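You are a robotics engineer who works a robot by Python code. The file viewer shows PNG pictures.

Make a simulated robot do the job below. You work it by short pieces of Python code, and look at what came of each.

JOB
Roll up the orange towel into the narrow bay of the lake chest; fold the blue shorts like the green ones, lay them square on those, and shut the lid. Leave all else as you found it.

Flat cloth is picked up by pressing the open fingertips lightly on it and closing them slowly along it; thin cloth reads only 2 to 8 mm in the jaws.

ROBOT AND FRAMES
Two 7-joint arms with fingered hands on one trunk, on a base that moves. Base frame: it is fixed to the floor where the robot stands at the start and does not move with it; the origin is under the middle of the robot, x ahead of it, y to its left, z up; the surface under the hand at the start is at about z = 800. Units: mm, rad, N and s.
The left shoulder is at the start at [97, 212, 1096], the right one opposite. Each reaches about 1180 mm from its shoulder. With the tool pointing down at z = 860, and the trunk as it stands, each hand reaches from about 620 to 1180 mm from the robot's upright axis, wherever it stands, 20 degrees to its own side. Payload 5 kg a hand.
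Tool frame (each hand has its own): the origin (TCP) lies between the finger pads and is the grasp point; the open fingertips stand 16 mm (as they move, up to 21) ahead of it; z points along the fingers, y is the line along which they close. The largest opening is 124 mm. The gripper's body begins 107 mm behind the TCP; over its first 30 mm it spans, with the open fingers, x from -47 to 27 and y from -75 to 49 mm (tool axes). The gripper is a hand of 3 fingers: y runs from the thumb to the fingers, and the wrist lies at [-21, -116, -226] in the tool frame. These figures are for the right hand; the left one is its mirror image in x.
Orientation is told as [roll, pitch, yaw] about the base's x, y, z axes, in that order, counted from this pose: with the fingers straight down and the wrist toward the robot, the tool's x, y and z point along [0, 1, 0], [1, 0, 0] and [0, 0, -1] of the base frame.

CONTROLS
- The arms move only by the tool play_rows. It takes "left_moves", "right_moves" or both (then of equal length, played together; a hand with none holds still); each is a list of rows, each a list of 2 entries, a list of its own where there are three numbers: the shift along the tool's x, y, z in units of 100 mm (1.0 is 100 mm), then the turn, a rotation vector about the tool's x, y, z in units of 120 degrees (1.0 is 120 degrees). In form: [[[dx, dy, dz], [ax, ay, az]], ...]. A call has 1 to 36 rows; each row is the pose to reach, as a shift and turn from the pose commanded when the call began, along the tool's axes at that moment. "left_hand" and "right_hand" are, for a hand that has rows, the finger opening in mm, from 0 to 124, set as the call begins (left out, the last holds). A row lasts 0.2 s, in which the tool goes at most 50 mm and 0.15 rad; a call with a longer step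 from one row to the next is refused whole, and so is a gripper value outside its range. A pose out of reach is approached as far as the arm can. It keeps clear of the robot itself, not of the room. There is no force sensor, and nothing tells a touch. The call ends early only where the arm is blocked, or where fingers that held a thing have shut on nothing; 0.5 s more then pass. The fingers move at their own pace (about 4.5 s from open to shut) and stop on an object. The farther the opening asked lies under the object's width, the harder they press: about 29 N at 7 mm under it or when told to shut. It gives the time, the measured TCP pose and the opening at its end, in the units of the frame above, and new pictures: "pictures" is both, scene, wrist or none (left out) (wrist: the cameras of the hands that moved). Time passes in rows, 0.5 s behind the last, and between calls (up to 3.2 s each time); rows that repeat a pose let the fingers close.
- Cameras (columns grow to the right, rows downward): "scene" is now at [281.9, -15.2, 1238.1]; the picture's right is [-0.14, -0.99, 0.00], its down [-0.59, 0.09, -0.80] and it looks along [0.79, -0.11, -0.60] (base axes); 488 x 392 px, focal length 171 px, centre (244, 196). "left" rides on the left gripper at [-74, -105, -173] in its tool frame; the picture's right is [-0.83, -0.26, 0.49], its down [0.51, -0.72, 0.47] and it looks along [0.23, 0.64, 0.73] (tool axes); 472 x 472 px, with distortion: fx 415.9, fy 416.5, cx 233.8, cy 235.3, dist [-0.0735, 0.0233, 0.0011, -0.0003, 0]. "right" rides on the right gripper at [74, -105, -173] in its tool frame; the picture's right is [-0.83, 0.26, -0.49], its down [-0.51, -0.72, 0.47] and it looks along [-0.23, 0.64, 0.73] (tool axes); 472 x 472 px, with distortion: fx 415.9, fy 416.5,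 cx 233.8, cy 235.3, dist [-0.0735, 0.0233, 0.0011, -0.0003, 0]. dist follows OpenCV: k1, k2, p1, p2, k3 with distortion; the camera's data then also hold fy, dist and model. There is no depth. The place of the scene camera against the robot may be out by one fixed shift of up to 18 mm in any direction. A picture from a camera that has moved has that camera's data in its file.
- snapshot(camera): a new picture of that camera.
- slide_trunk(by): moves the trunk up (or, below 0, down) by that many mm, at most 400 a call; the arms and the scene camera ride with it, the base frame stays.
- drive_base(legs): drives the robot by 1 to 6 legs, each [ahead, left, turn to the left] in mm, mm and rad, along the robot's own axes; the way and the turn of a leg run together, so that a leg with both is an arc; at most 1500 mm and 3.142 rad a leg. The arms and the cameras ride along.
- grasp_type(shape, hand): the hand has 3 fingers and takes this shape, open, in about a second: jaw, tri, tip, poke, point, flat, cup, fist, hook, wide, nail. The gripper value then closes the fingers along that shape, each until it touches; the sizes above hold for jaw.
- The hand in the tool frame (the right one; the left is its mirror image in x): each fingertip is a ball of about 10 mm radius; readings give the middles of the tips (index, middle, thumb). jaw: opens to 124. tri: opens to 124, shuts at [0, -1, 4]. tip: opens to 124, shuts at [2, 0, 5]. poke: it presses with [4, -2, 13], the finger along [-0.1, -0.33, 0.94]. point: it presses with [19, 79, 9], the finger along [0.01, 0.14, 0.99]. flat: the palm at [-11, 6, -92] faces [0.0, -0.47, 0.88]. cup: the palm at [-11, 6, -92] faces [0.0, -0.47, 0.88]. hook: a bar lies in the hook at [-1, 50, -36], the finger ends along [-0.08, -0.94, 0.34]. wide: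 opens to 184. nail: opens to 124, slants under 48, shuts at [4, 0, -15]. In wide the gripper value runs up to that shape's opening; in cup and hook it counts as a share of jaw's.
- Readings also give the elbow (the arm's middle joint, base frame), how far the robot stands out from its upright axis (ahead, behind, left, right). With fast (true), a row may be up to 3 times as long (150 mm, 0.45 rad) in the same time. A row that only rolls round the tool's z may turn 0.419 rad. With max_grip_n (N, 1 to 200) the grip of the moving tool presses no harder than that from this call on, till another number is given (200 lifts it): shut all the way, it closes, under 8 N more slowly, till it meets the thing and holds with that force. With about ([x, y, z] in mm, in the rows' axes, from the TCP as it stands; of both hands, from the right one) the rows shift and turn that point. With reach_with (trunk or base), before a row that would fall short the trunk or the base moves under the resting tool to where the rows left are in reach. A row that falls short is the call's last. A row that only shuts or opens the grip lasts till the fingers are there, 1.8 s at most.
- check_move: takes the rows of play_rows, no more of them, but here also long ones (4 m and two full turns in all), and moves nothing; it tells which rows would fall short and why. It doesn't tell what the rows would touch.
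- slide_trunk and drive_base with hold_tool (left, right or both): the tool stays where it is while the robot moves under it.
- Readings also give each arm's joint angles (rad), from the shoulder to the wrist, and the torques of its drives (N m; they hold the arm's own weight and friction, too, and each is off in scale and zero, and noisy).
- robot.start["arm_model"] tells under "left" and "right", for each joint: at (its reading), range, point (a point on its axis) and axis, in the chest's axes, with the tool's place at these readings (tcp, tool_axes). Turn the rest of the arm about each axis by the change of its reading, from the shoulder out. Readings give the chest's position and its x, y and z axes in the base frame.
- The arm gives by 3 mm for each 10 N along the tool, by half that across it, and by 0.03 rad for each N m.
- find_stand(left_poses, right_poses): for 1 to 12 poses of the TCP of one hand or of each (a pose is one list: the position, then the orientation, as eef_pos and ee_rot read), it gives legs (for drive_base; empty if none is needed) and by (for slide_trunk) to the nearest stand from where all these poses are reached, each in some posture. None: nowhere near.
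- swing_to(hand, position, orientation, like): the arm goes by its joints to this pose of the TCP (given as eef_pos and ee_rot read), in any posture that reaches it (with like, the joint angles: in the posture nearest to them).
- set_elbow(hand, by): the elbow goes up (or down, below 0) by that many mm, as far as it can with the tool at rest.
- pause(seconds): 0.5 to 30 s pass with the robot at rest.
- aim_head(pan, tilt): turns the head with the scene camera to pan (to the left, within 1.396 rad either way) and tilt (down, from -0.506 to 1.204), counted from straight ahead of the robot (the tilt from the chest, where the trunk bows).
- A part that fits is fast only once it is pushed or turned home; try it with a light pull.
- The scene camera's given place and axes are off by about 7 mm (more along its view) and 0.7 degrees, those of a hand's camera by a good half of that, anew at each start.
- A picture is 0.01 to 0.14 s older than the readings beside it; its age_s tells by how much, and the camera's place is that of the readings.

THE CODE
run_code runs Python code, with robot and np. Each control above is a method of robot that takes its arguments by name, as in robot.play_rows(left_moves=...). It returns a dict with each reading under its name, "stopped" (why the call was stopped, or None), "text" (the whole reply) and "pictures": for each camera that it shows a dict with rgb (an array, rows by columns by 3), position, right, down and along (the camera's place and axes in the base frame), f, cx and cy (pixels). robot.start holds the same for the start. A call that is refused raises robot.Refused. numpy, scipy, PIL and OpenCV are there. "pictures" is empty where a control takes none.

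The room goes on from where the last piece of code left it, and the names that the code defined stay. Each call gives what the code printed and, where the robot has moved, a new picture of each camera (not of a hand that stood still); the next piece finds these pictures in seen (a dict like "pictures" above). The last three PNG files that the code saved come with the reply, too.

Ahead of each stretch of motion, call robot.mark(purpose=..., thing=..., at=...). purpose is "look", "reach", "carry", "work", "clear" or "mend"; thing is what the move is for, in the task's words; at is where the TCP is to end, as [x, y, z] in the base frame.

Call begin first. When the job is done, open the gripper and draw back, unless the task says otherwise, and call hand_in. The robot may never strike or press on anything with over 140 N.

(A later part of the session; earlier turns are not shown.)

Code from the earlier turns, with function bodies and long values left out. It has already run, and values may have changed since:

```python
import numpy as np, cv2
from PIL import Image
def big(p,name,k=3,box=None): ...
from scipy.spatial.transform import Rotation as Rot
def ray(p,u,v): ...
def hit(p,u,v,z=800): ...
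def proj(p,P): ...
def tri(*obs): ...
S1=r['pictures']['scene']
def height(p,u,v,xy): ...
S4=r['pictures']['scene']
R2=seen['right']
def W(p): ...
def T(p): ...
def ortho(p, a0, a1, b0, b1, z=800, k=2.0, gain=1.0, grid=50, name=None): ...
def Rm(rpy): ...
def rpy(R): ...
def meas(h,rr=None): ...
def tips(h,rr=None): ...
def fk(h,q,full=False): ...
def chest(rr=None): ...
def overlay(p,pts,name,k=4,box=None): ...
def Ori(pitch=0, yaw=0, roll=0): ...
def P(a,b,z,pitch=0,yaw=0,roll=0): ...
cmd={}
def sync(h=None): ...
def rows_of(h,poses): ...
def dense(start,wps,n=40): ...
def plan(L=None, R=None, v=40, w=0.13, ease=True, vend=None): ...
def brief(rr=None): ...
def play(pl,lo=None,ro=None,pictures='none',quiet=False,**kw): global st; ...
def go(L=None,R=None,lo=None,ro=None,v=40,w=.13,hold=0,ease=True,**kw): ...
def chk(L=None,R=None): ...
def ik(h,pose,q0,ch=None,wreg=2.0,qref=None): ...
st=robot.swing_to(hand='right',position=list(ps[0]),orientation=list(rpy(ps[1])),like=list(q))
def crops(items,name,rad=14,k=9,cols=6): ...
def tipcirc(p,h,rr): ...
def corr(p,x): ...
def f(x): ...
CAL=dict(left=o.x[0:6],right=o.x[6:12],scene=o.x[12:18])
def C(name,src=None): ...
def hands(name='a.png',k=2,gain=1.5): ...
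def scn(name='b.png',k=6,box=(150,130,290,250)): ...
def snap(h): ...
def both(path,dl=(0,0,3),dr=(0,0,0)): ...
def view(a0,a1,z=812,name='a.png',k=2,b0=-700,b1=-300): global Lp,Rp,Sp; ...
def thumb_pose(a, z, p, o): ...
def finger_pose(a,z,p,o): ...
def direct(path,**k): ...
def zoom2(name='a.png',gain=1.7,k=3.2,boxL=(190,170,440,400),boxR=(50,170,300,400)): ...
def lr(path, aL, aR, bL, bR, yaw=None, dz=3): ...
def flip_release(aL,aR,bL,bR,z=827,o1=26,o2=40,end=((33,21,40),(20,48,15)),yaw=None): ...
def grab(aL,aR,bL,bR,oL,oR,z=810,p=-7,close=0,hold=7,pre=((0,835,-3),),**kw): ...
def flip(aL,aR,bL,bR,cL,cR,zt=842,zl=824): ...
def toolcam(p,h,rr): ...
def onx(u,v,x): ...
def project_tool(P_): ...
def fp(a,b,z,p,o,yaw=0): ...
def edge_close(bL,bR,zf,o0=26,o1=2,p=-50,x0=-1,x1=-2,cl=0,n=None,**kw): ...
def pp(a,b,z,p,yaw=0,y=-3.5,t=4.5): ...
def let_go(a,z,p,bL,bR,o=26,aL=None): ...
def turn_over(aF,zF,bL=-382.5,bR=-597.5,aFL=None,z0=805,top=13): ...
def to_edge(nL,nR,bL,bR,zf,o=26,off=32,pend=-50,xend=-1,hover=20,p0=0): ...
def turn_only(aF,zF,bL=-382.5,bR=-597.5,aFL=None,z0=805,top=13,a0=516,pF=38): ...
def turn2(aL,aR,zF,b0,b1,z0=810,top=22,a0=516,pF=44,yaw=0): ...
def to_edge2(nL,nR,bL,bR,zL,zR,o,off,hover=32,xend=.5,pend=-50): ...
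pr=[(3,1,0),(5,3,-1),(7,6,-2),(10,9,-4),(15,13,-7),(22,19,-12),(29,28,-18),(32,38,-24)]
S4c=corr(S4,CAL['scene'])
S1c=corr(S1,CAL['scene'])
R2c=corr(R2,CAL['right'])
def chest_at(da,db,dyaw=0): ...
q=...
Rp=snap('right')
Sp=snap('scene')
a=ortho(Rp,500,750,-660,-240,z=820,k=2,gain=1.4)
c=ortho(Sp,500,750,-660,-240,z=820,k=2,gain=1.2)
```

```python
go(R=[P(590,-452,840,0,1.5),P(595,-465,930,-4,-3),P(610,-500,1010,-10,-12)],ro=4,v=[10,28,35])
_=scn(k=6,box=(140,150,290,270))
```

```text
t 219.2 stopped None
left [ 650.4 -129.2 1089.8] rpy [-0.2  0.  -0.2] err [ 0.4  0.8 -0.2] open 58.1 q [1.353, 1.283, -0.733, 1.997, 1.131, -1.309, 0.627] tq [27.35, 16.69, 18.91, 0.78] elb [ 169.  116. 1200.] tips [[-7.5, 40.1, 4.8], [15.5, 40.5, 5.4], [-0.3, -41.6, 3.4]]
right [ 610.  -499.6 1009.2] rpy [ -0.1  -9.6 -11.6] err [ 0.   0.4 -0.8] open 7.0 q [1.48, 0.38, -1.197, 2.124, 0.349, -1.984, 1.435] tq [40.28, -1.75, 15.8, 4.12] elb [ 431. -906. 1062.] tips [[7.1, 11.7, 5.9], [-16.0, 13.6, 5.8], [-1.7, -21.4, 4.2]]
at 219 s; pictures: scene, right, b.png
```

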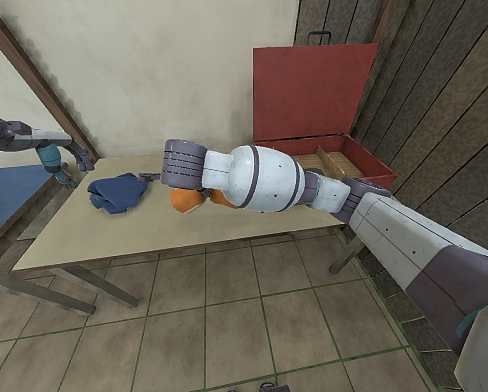

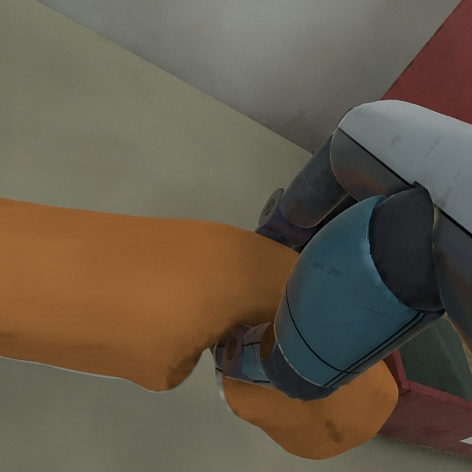

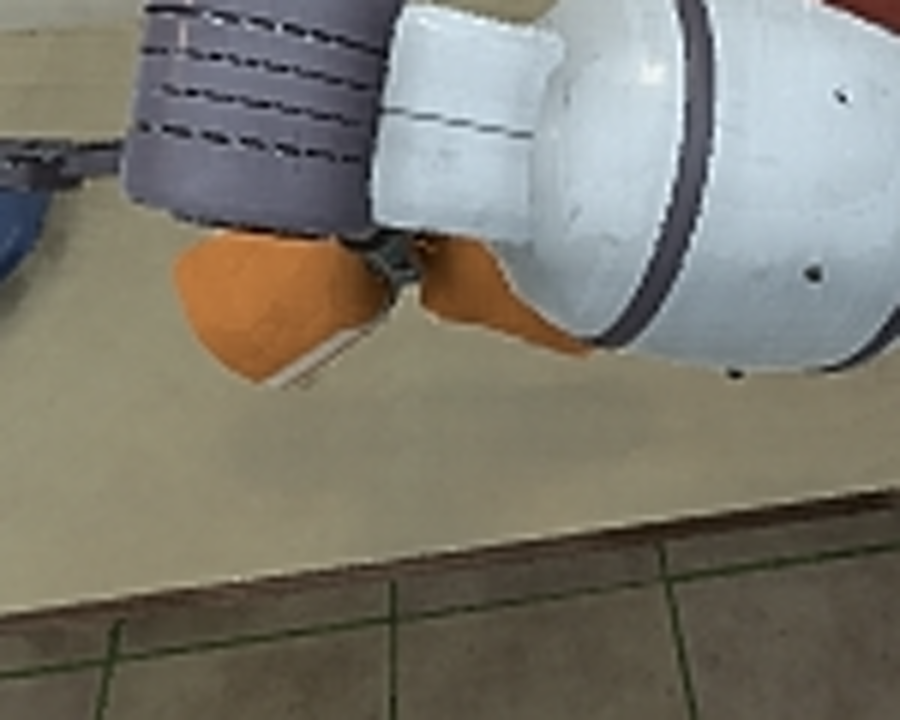

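```python
Sp=snap('scene');Rp=snap('right')
d=ray(Sp,185,214);o_=Sp['position']
for a_ in (570,600,630):
    t=(a_-T(o_)[0])/T(d)[0]; print(T(o_+t*d))
go(R=[P(650,-560,1075,-22,-28)],v=35)
r=robot.drive_base(legs=[[60,-320,0]]); st=r; sync(); brief(); print(st['robot x, y, heading'],T(list(st['robot x, y, heading'][:2])+[0]),st['stands out'])
yy=chk(R=[P(790,-1080,1075,-22,-62),P(863,-1245,1060,-14,-90),P(863,-1245,960,-4,-90),P(863,-1235,835,0,-90)])
```

```text
[ 570.   -408.8   936.65]
[ 600.   -397.47  901.64]
[ 630.   -386.15  866.64]
t 223.0 stopped None
left [ 650.3 -129.3 1090. ] rpy [-0.2  0.  -0.2] err [0.3 0.7 0. ] open 58.1 q [1.354, 1.281, -0.733, 1.997, 1.131, -1.309, 0.627] tq [26.68, 17.21, 18.58, 0.67] elb [ 169.  116. 1200.] tips [[-7.5, 40.1, 4.8], [15.5, 40.5, 5.4], [-0.3, -41.6, 3.4]]
right [ 649.4 -558.6 1073.2] rpy [ -0.3 -22.1 -27.7] err [-0.6  1.4 -1.8] open 7.0 q [2.005, 0.435, -1.665, 2.098, 0.623, -2.014, 1.967] tq [41.95, 0.02, 18.31, -1.62] elb [ 476. -929. 1276.] tips [[7.1, 11.7, 5.9], [-16.5, 12.8, 6.5], [-3.8, -22.0, 3.7]]
t 226.7 stopped None
left [ 707.2 -439.  1089.7] rpy [-0.2  0.   0.5] err [0. 0. 0.] open 58.1 q [1.354, 1.283, -0.733, 1.997, 1.131, -1.309, 0.627] tq [26.48, 16.83, 19.07, 0.55] elb [ 223. -201. 1200.] tips [[-7.5, 40.1, 4.8], [15.5, 40.5, 5.4], [-0.3, -41.6, 3.4]]
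right [ 711.7 -867.7 1073.5] rpy [ -0.4 -22.1 -27. ] err [0. 0. 0.] open 7.0 q [2.005, 0.435, -1.665, 2.098, 0.623, -2.014, 1.967] tq [42.18, 0.27, 17.75, -1.65] elb [  543. -1241.  1276.] tips [[7.1, 11.7, 5.9], [-16.5, 12.8, 6.5], [-3.8, -22.0, 3.7]]
[-81.6, -866.6, -0.109] [  25.34 -870.06    0.  ] [770.0, 260.0, 750.0, 450.0]
every row is in reach
right fingertips at the last pose, as now bent (base frame): [[712.0, -1346.0, 829.0], [688.0, -1344.0, 828.0], [705.0, -1311.0, 831.0]]
at 227 s; pictures: scene, right, left
```

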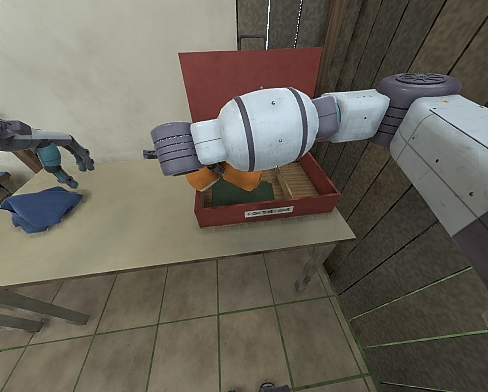

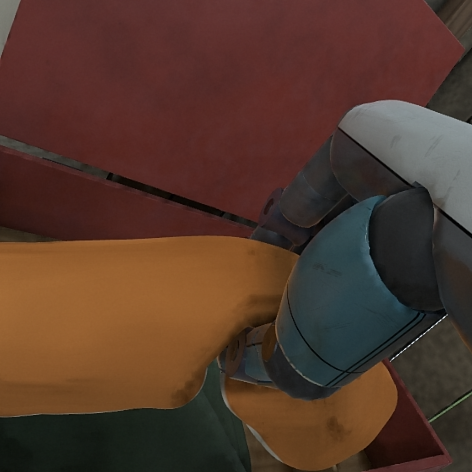

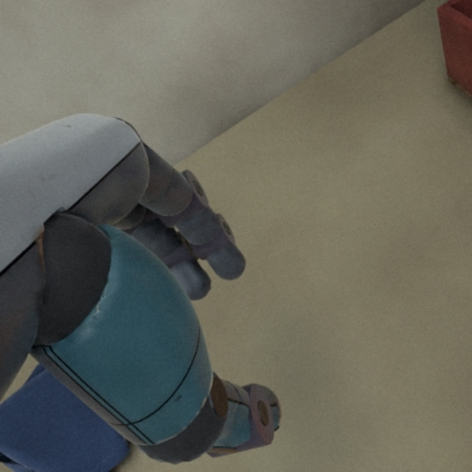

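```python
robot.mark(purpose='carry',thing='orange towel',at=list(W([863,-1238,835])))
go(R=[P(790,-1080,1075,-22,-62),P(858,-1235,1062,-16,-88),P(863,-1243,1010,-8,-90)],v=[42,36,22],w=.12,hold=1)
_=scn(k=6,box=(230,110,370,240))
```

```text
t 230.4 stopped None
left [ 707.5 -440.1 1089.8] rpy [-0.2  0.   0.5] err [ 0.3 -1.2  0.1] open 58.1 q [1.351, 1.281, -0.733, 1.997, 1.129, -1.309, 0.627] tq [26.92, 16.99, 18.8, 0.48] elb [ 223. -201. 1201.] tips [[-7.5, 40.1, 4.8], [15.5, 40.5, 5.4], [-0.3, -41.6, 3.4]]
right [  863.6 -1244.2  1008.8] rpy [  0.2  -8.2 -89.7] err [ 0.6 -1.2 -1.2] open 4.6 q [2.208, 0.649, -2.059, 1.396, 1.211, -1.775, 2.285] tq [49.45, -2.8, 16.62, -5.64] elb [  490. -1337.  1344.] tips [[9.1, 10.3, 5.7], [-15.1, 13.6, 7.2], [-5.6, -24.5, 4.4]]
at 231 s; pictures: scene, right, b.png
```

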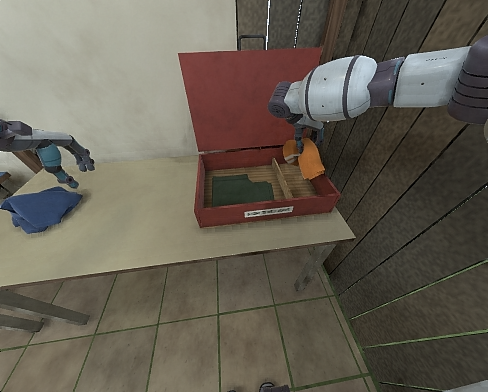

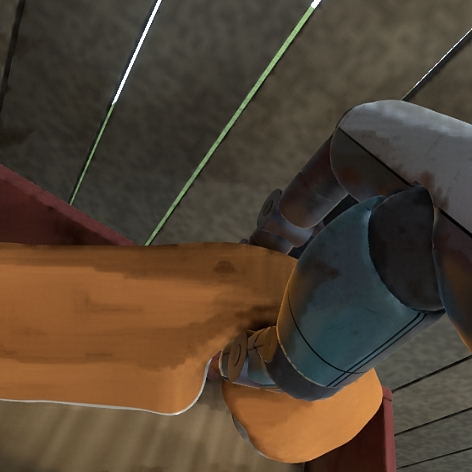

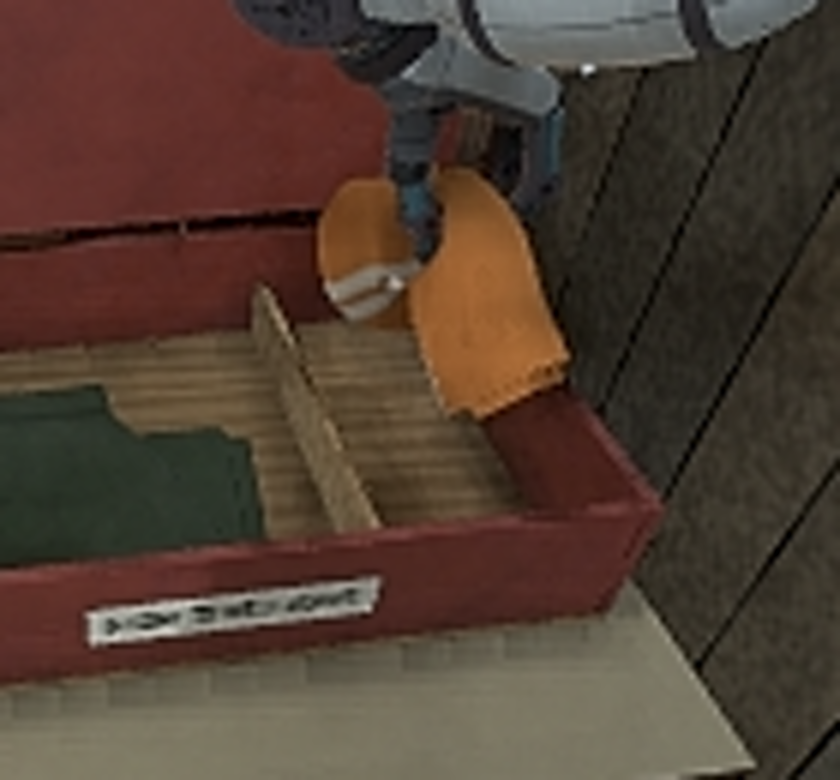

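```python
Sp=snap('scene');d=ray(Sp,313,177);o_=T(Sp['position']);dd=T(d);print(o_+dd*(-1243-o_[1])/dd[1])
go(R=[P(864,-1246,930,-3,-90),P(864,-1240,870,0,-90),P(864,-1234,832,0,-90)],v=[22,16,12])
_=scn(k=8,box=(250,120,360,230))
```

```text
[  748.78 -1243.     940.09]
t 236.8 stopped None
left [ 706.9 -439.7 1090.2] rpy [-0.2  0.   0.5] err [-0.3 -0.7  0.5] open 58.1 q [1.351, 1.281, -0.733, 1.997, 1.129, -1.307, 0.627] tq [26.3, 17.55, 18.7, 0.18] elb [ 223. -201. 1201.] tips [[-7.5, 40.1, 4.8], [15.5, 40.5, 5.4], [-0.3, -41.6, 3.4]]
right [  864.  -1234.5   832.6] rpy [  0.    0.2 -90.2] err [-0.  -0.5  0.6] open 3.8 q [1.97, 0.625, -2.039, 1.271, 1.204, -1.534, 2.337] tq [46.77, 0.43, 13.97, -4.2] elb [  502. -1326.  1250.] tips [[8.6, 9.5, 5.7], [-14.9, 10.8, 7.6], [-3.6, -25.6, 4.8]]
at 237 s; pictures: scene, right, b.png
```

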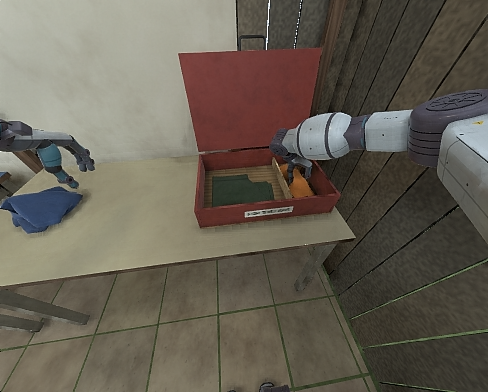

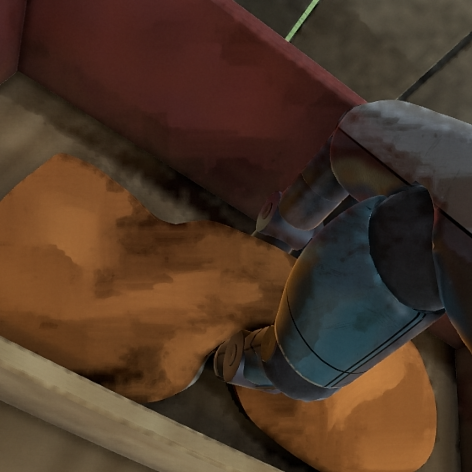

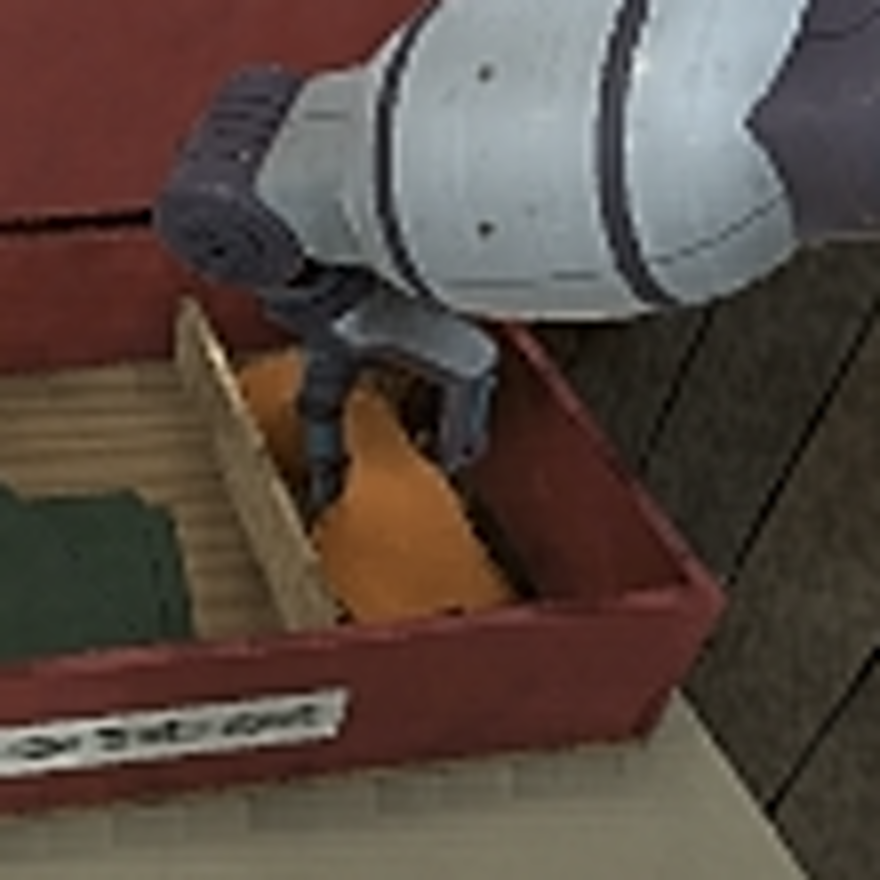

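```python
robot.mark(purpose='clear',thing='orange towel',at=list(W([840,-1180,1010])))
pl=dict(right=[P(864,-1235,832+dz,0,-90) for dz in (0,0,0,0,1,2,3,4,5,6,8,10)])
play(pl,ro=80,quiet=True)
go(R=[P(864,-1235,940,0,-90),P(835,-1190,1010,-6,-75)],v=[22,30],ro=80)
Rp=snap('right');Sp=snap('scene')
a=ortho(Rp,640,1100,-1360,-1100,z=830,k=2.2,gain=1.7);c=ortho(Sp,640,1100,-1360,-1100,z=830,k=2.2,gain=1.4)
Image.fromarray(np.hstack([a,c])).save('c.png')
_=scn(k=8,box=(250,120,360,230))
```

```text
t 242.7 stopped None
left [ 707.3 -439.7 1089.8] rpy [-0.2  0.   0.5] err [ 0.1 -0.8  0.1] open 58.1 q [1.354, 1.281, -0.731, 1.997, 1.131, -1.311, 0.627] tq [27.2, 16.99, 18.99, 1.22] elb [ 223. -201. 1199.] tips [[-7.5, 40.1, 4.8], [15.5, 40.5, 5.4], [-0.3, -41.6, 3.4]]
right [  834.6 -1190.8  1009.1] rpy [ -0.1  -5.9 -75.1] err [-0.4 -0.8 -0.9] open 80.5 q [2.244, 0.702, -2.051, 1.616, 1.152, -1.703, 2.222] tq [45.14, -4.27, 17.31, -4.68] elb [  474. -1357.  1353.] tips [[8.2, 49.3, 4.4], [-15.1, 50.1, 5.0], [0.4, -50.9, 4.0]]
at 243 s; pictures: scene, right, c.png, b.png
```

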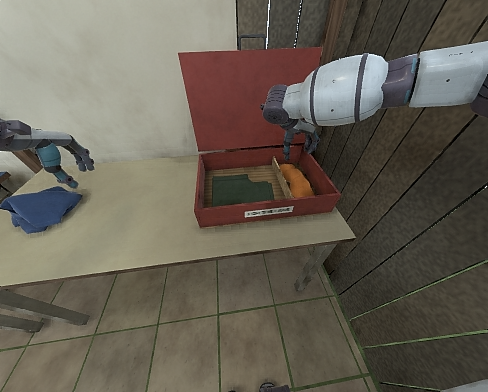

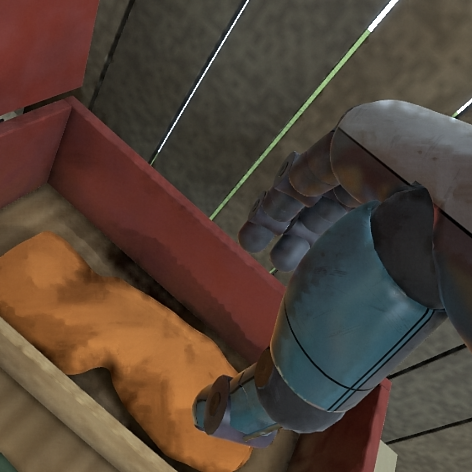

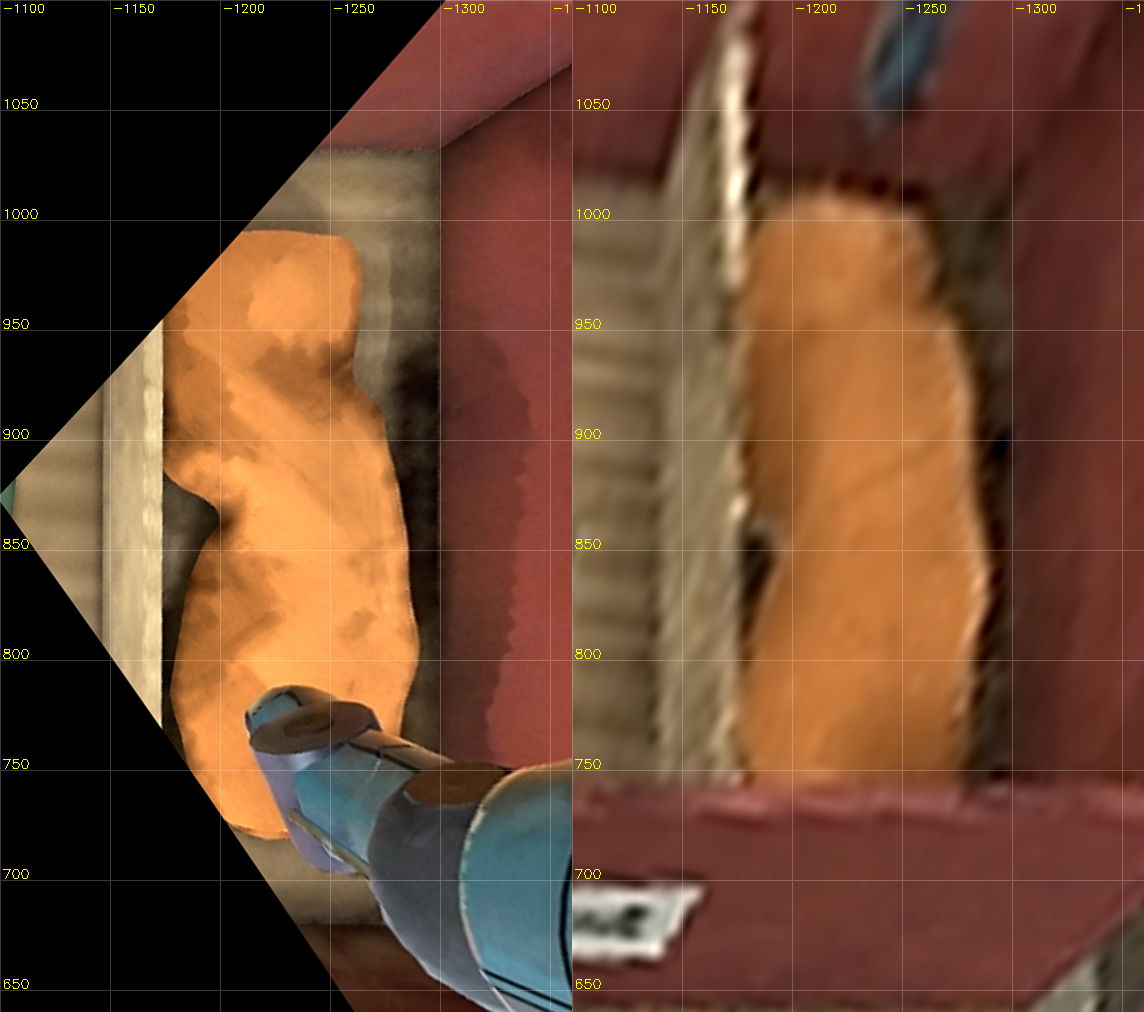

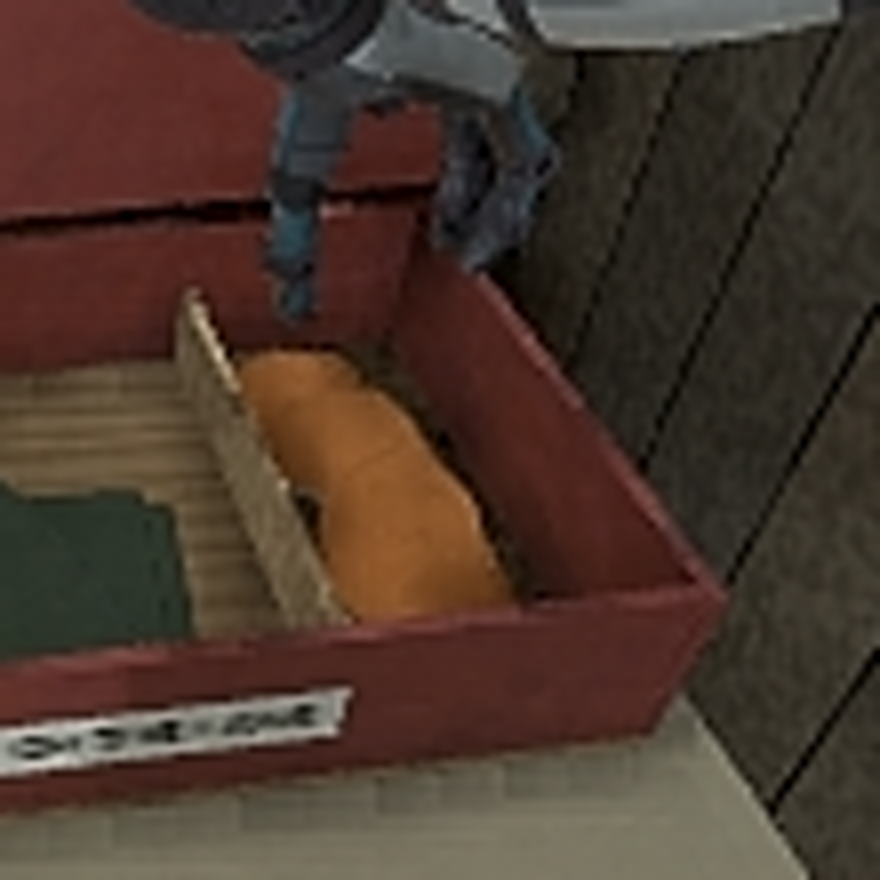

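```python
ims=[robot.snapshot(camera='right')['pictures']['right']['rgb'].astype(float) for i in range(3)]
im=np.clip(np.mean(ims,0)*1.8,0,255).astype('u1'); big(im,'a.png',4,(0,200,300,472))
```

```text
at 243 s; pictures: a.png
```

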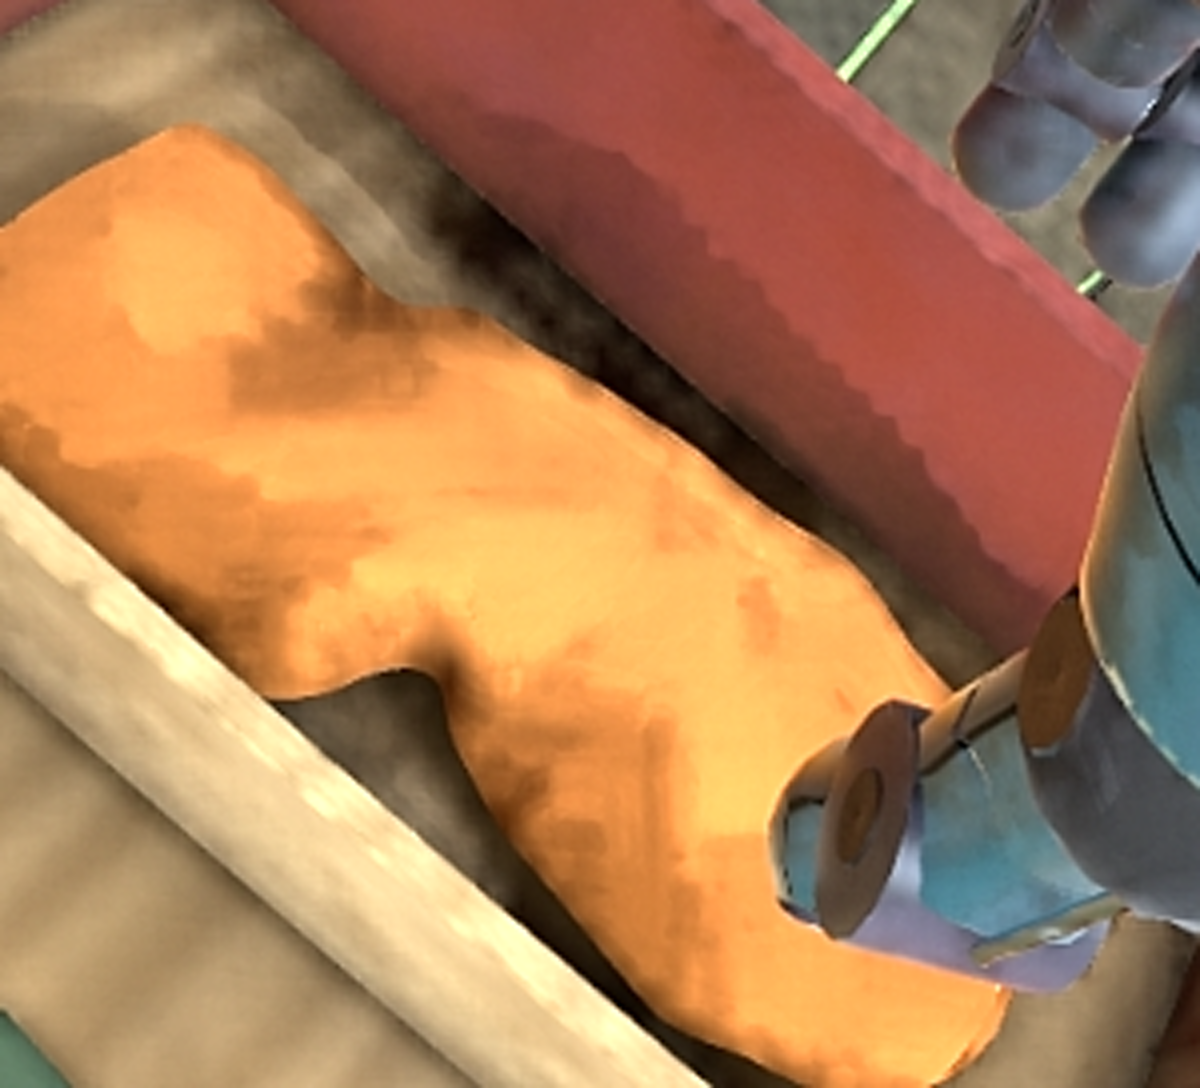

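```python
ROLL1=(Rp,Sp)
robot.mark(purpose='reach',thing='blue shorts',at=list(W([725,-290,1100])))
ps=P(725,-1090,1100,-10,0)
q,e,pts=ik('right',ps,np.array([1.25,.8,-.8,2.0,.5,-1.6,.9])); print(q,e,T(pts[3]))
st=robot.swing_to(hand='right',position=list(ps[0]),orientation=list(rpy(ps[1])),like=list(q)); sync()
Rp=snap('right'); CH_R=Rp
a=ortho(Rp,640,1100,-1360,-740,z=818,k=2.2,gain=1.9,name='c.png')
robot.aim_head(pan=0,tilt=0.6)
st=robot.drive_base(legs=[[0,790,-0.014]]); sync(); brief(); print(st['robot x, y, heading'],T(list(st['robot x, y, heading'][:2])+[0]),st['stands out'])
Sp=snap('scene');Rp=snap('right');Lp=snap('left')
ortho(Sp,680,1120,-230,230,z=815,k=2.2,gain=1.6,name='a.png')
ortho(Rp,680,1120,-230,230,z=815,k=2.2,gain=1.9,name='b.png')
```

```text
[ 1.29  0.9  -0.64  2.2   0.71 -1.6   0.88] 0.00558443395599027 [  355.69 -1437.06  1093.44]
t 254.7 stopped None
left [ 696.9  356.7 1090.1] rpy [-0.2  0.   0.5] err [0. 0. 0.] open 58.1 q [1.353, 1.281, -0.733, 1.997, 1.131, -1.309, 0.627] tq [27.11, 16.76, 18.56, 0.82] elb [ 214.  597. 1200.] tips [[-7.5, 40.1, 4.8], [15.5, 40.5, 5.4], [-0.3, -41.6, 3.4]]
right [ 713.1 -292.5 1100. ] rpy [  0.1 -10.   -0.2] err [0. 0. 0.] open 80.5 q [1.401, 0.976, -0.794, 2.203, 0.754, -1.527, 0.96] tq [32.2, 11.28, 17.11, 0.61] elb [ 340. -659. 1134.] tips [[8.2, 49.3, 4.4], [-15.1, 50.1, 5.0], [0.4, -50.9, 4.0]]
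[4.3, -72.1, -0.109] [ 13.11 -71.03   0.  ] [770.0, 260.0, 750.0, 690.0]
at 255 s; pictures: scene, right, left, c.png, a.png, b.png
```

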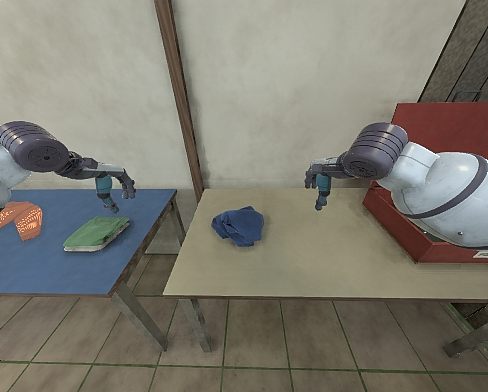

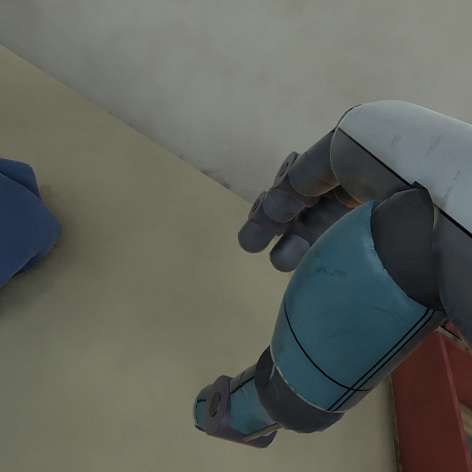

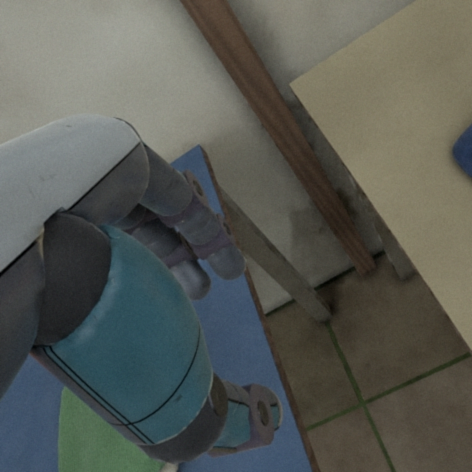

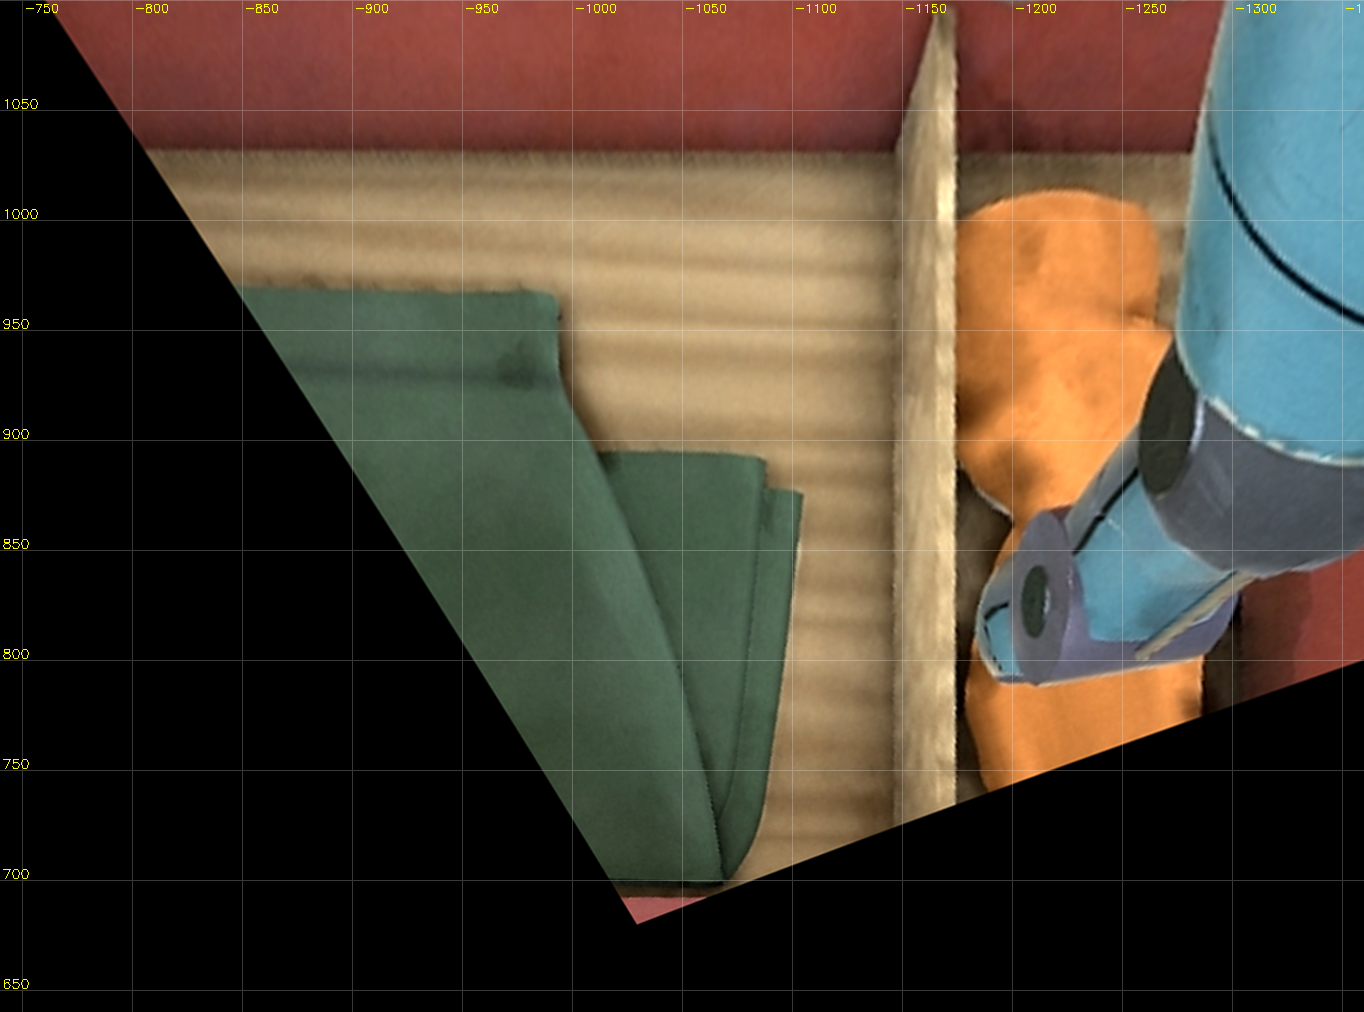

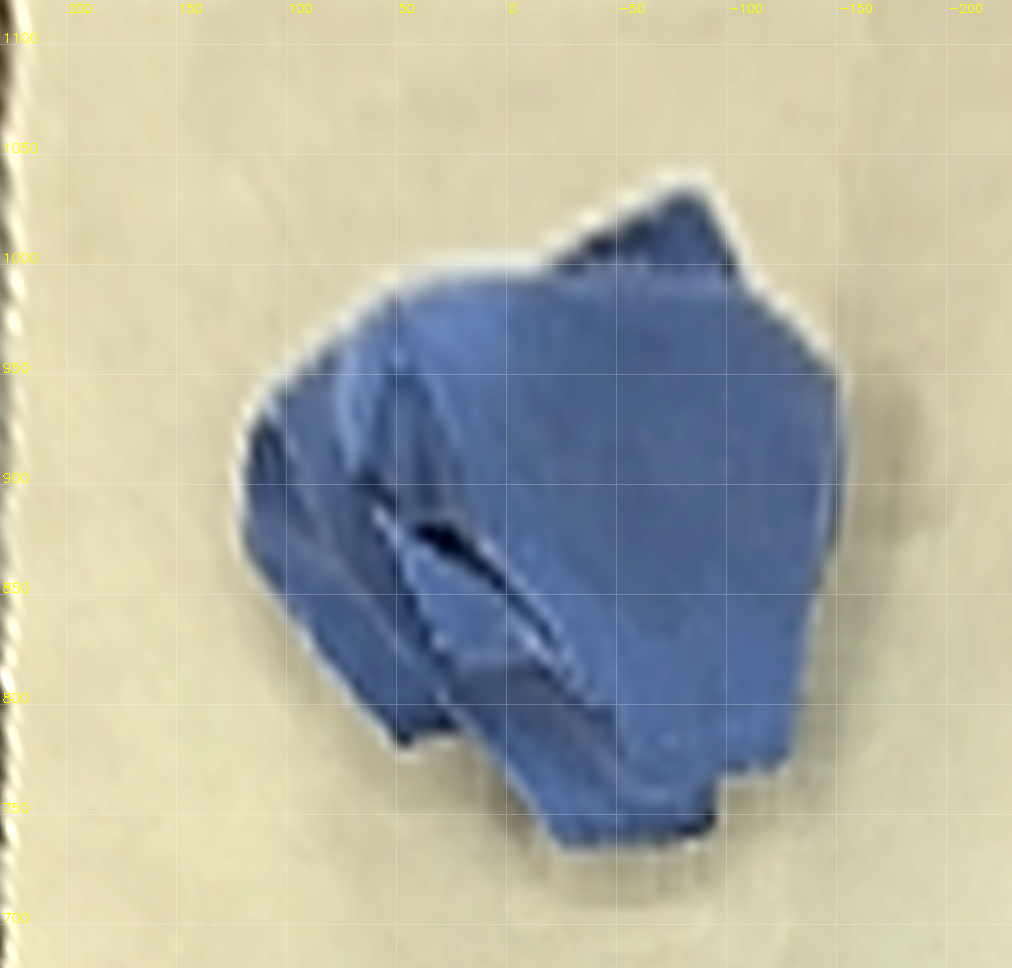

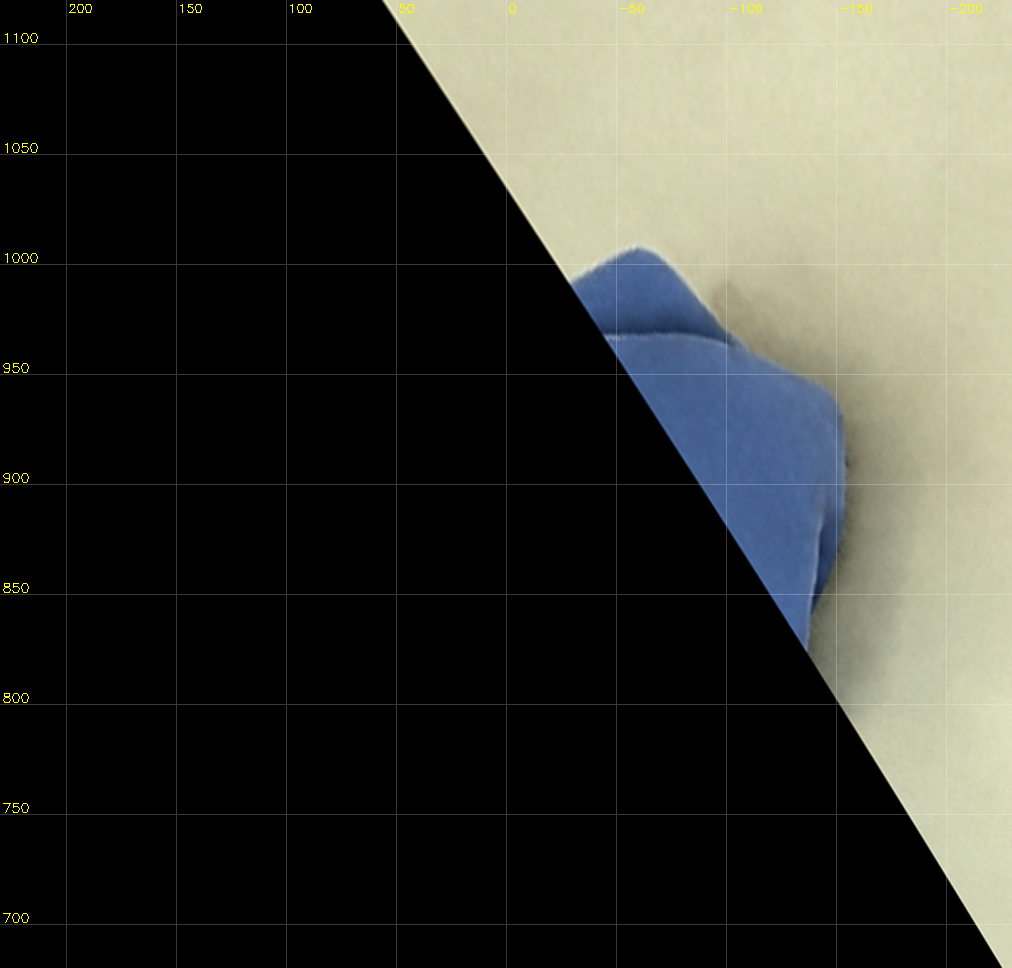

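```python
brief()
```

```text
t 254.7 stopped None
left [ 696.9  356.7 1090.1] rpy [-0.2  0.   0.5] err [0. 0. 0.] open 58.1 q [1.353, 1.281, -0.733, 1.997, 1.131, -1.309, 0.627] tq [27.11, 16.76, 18.56, 0.82] elb [ 214.  597. 1200.] tips [[-7.5, 40.1, 4.8], [15.5, 40.5, 5.4], [-0.3, -41.6, 3.4]]
right [ 713.1 -292.5 1100. ] rpy [  0.1 -10.   -0.2] err [0. 0. 0.] open 80.5 q [1.401, 0.976, -0.794, 2.203, 0.754, -1.527, 0.96] tq [32.2, 11.28, 17.11, 0.61] elb [ 340. -659. 1134.] tips [[8.2, 49.3, 4.4], [-15.1, 50.1, 5.0], [0.4, -50.9, 4.0]]
at 255 s; pictures: none, as the robot has not moved
```

```python
Lp,Rp,Sp=snap('left'),snap('right'),snap('scene')
hands('a.png',k=2,gain=1.4)
big(Sp,'b.png',3)
ims=[ortho(p,600,1150,-300,250,z=820,k=1.2,gain=1.4) for p in (Lp,Sp,Rp)]
Image.fromarray(np.hstack(ims)).save('c.png')
```

```text
at 255 s; pictures: a.png, b.png, c.png
```

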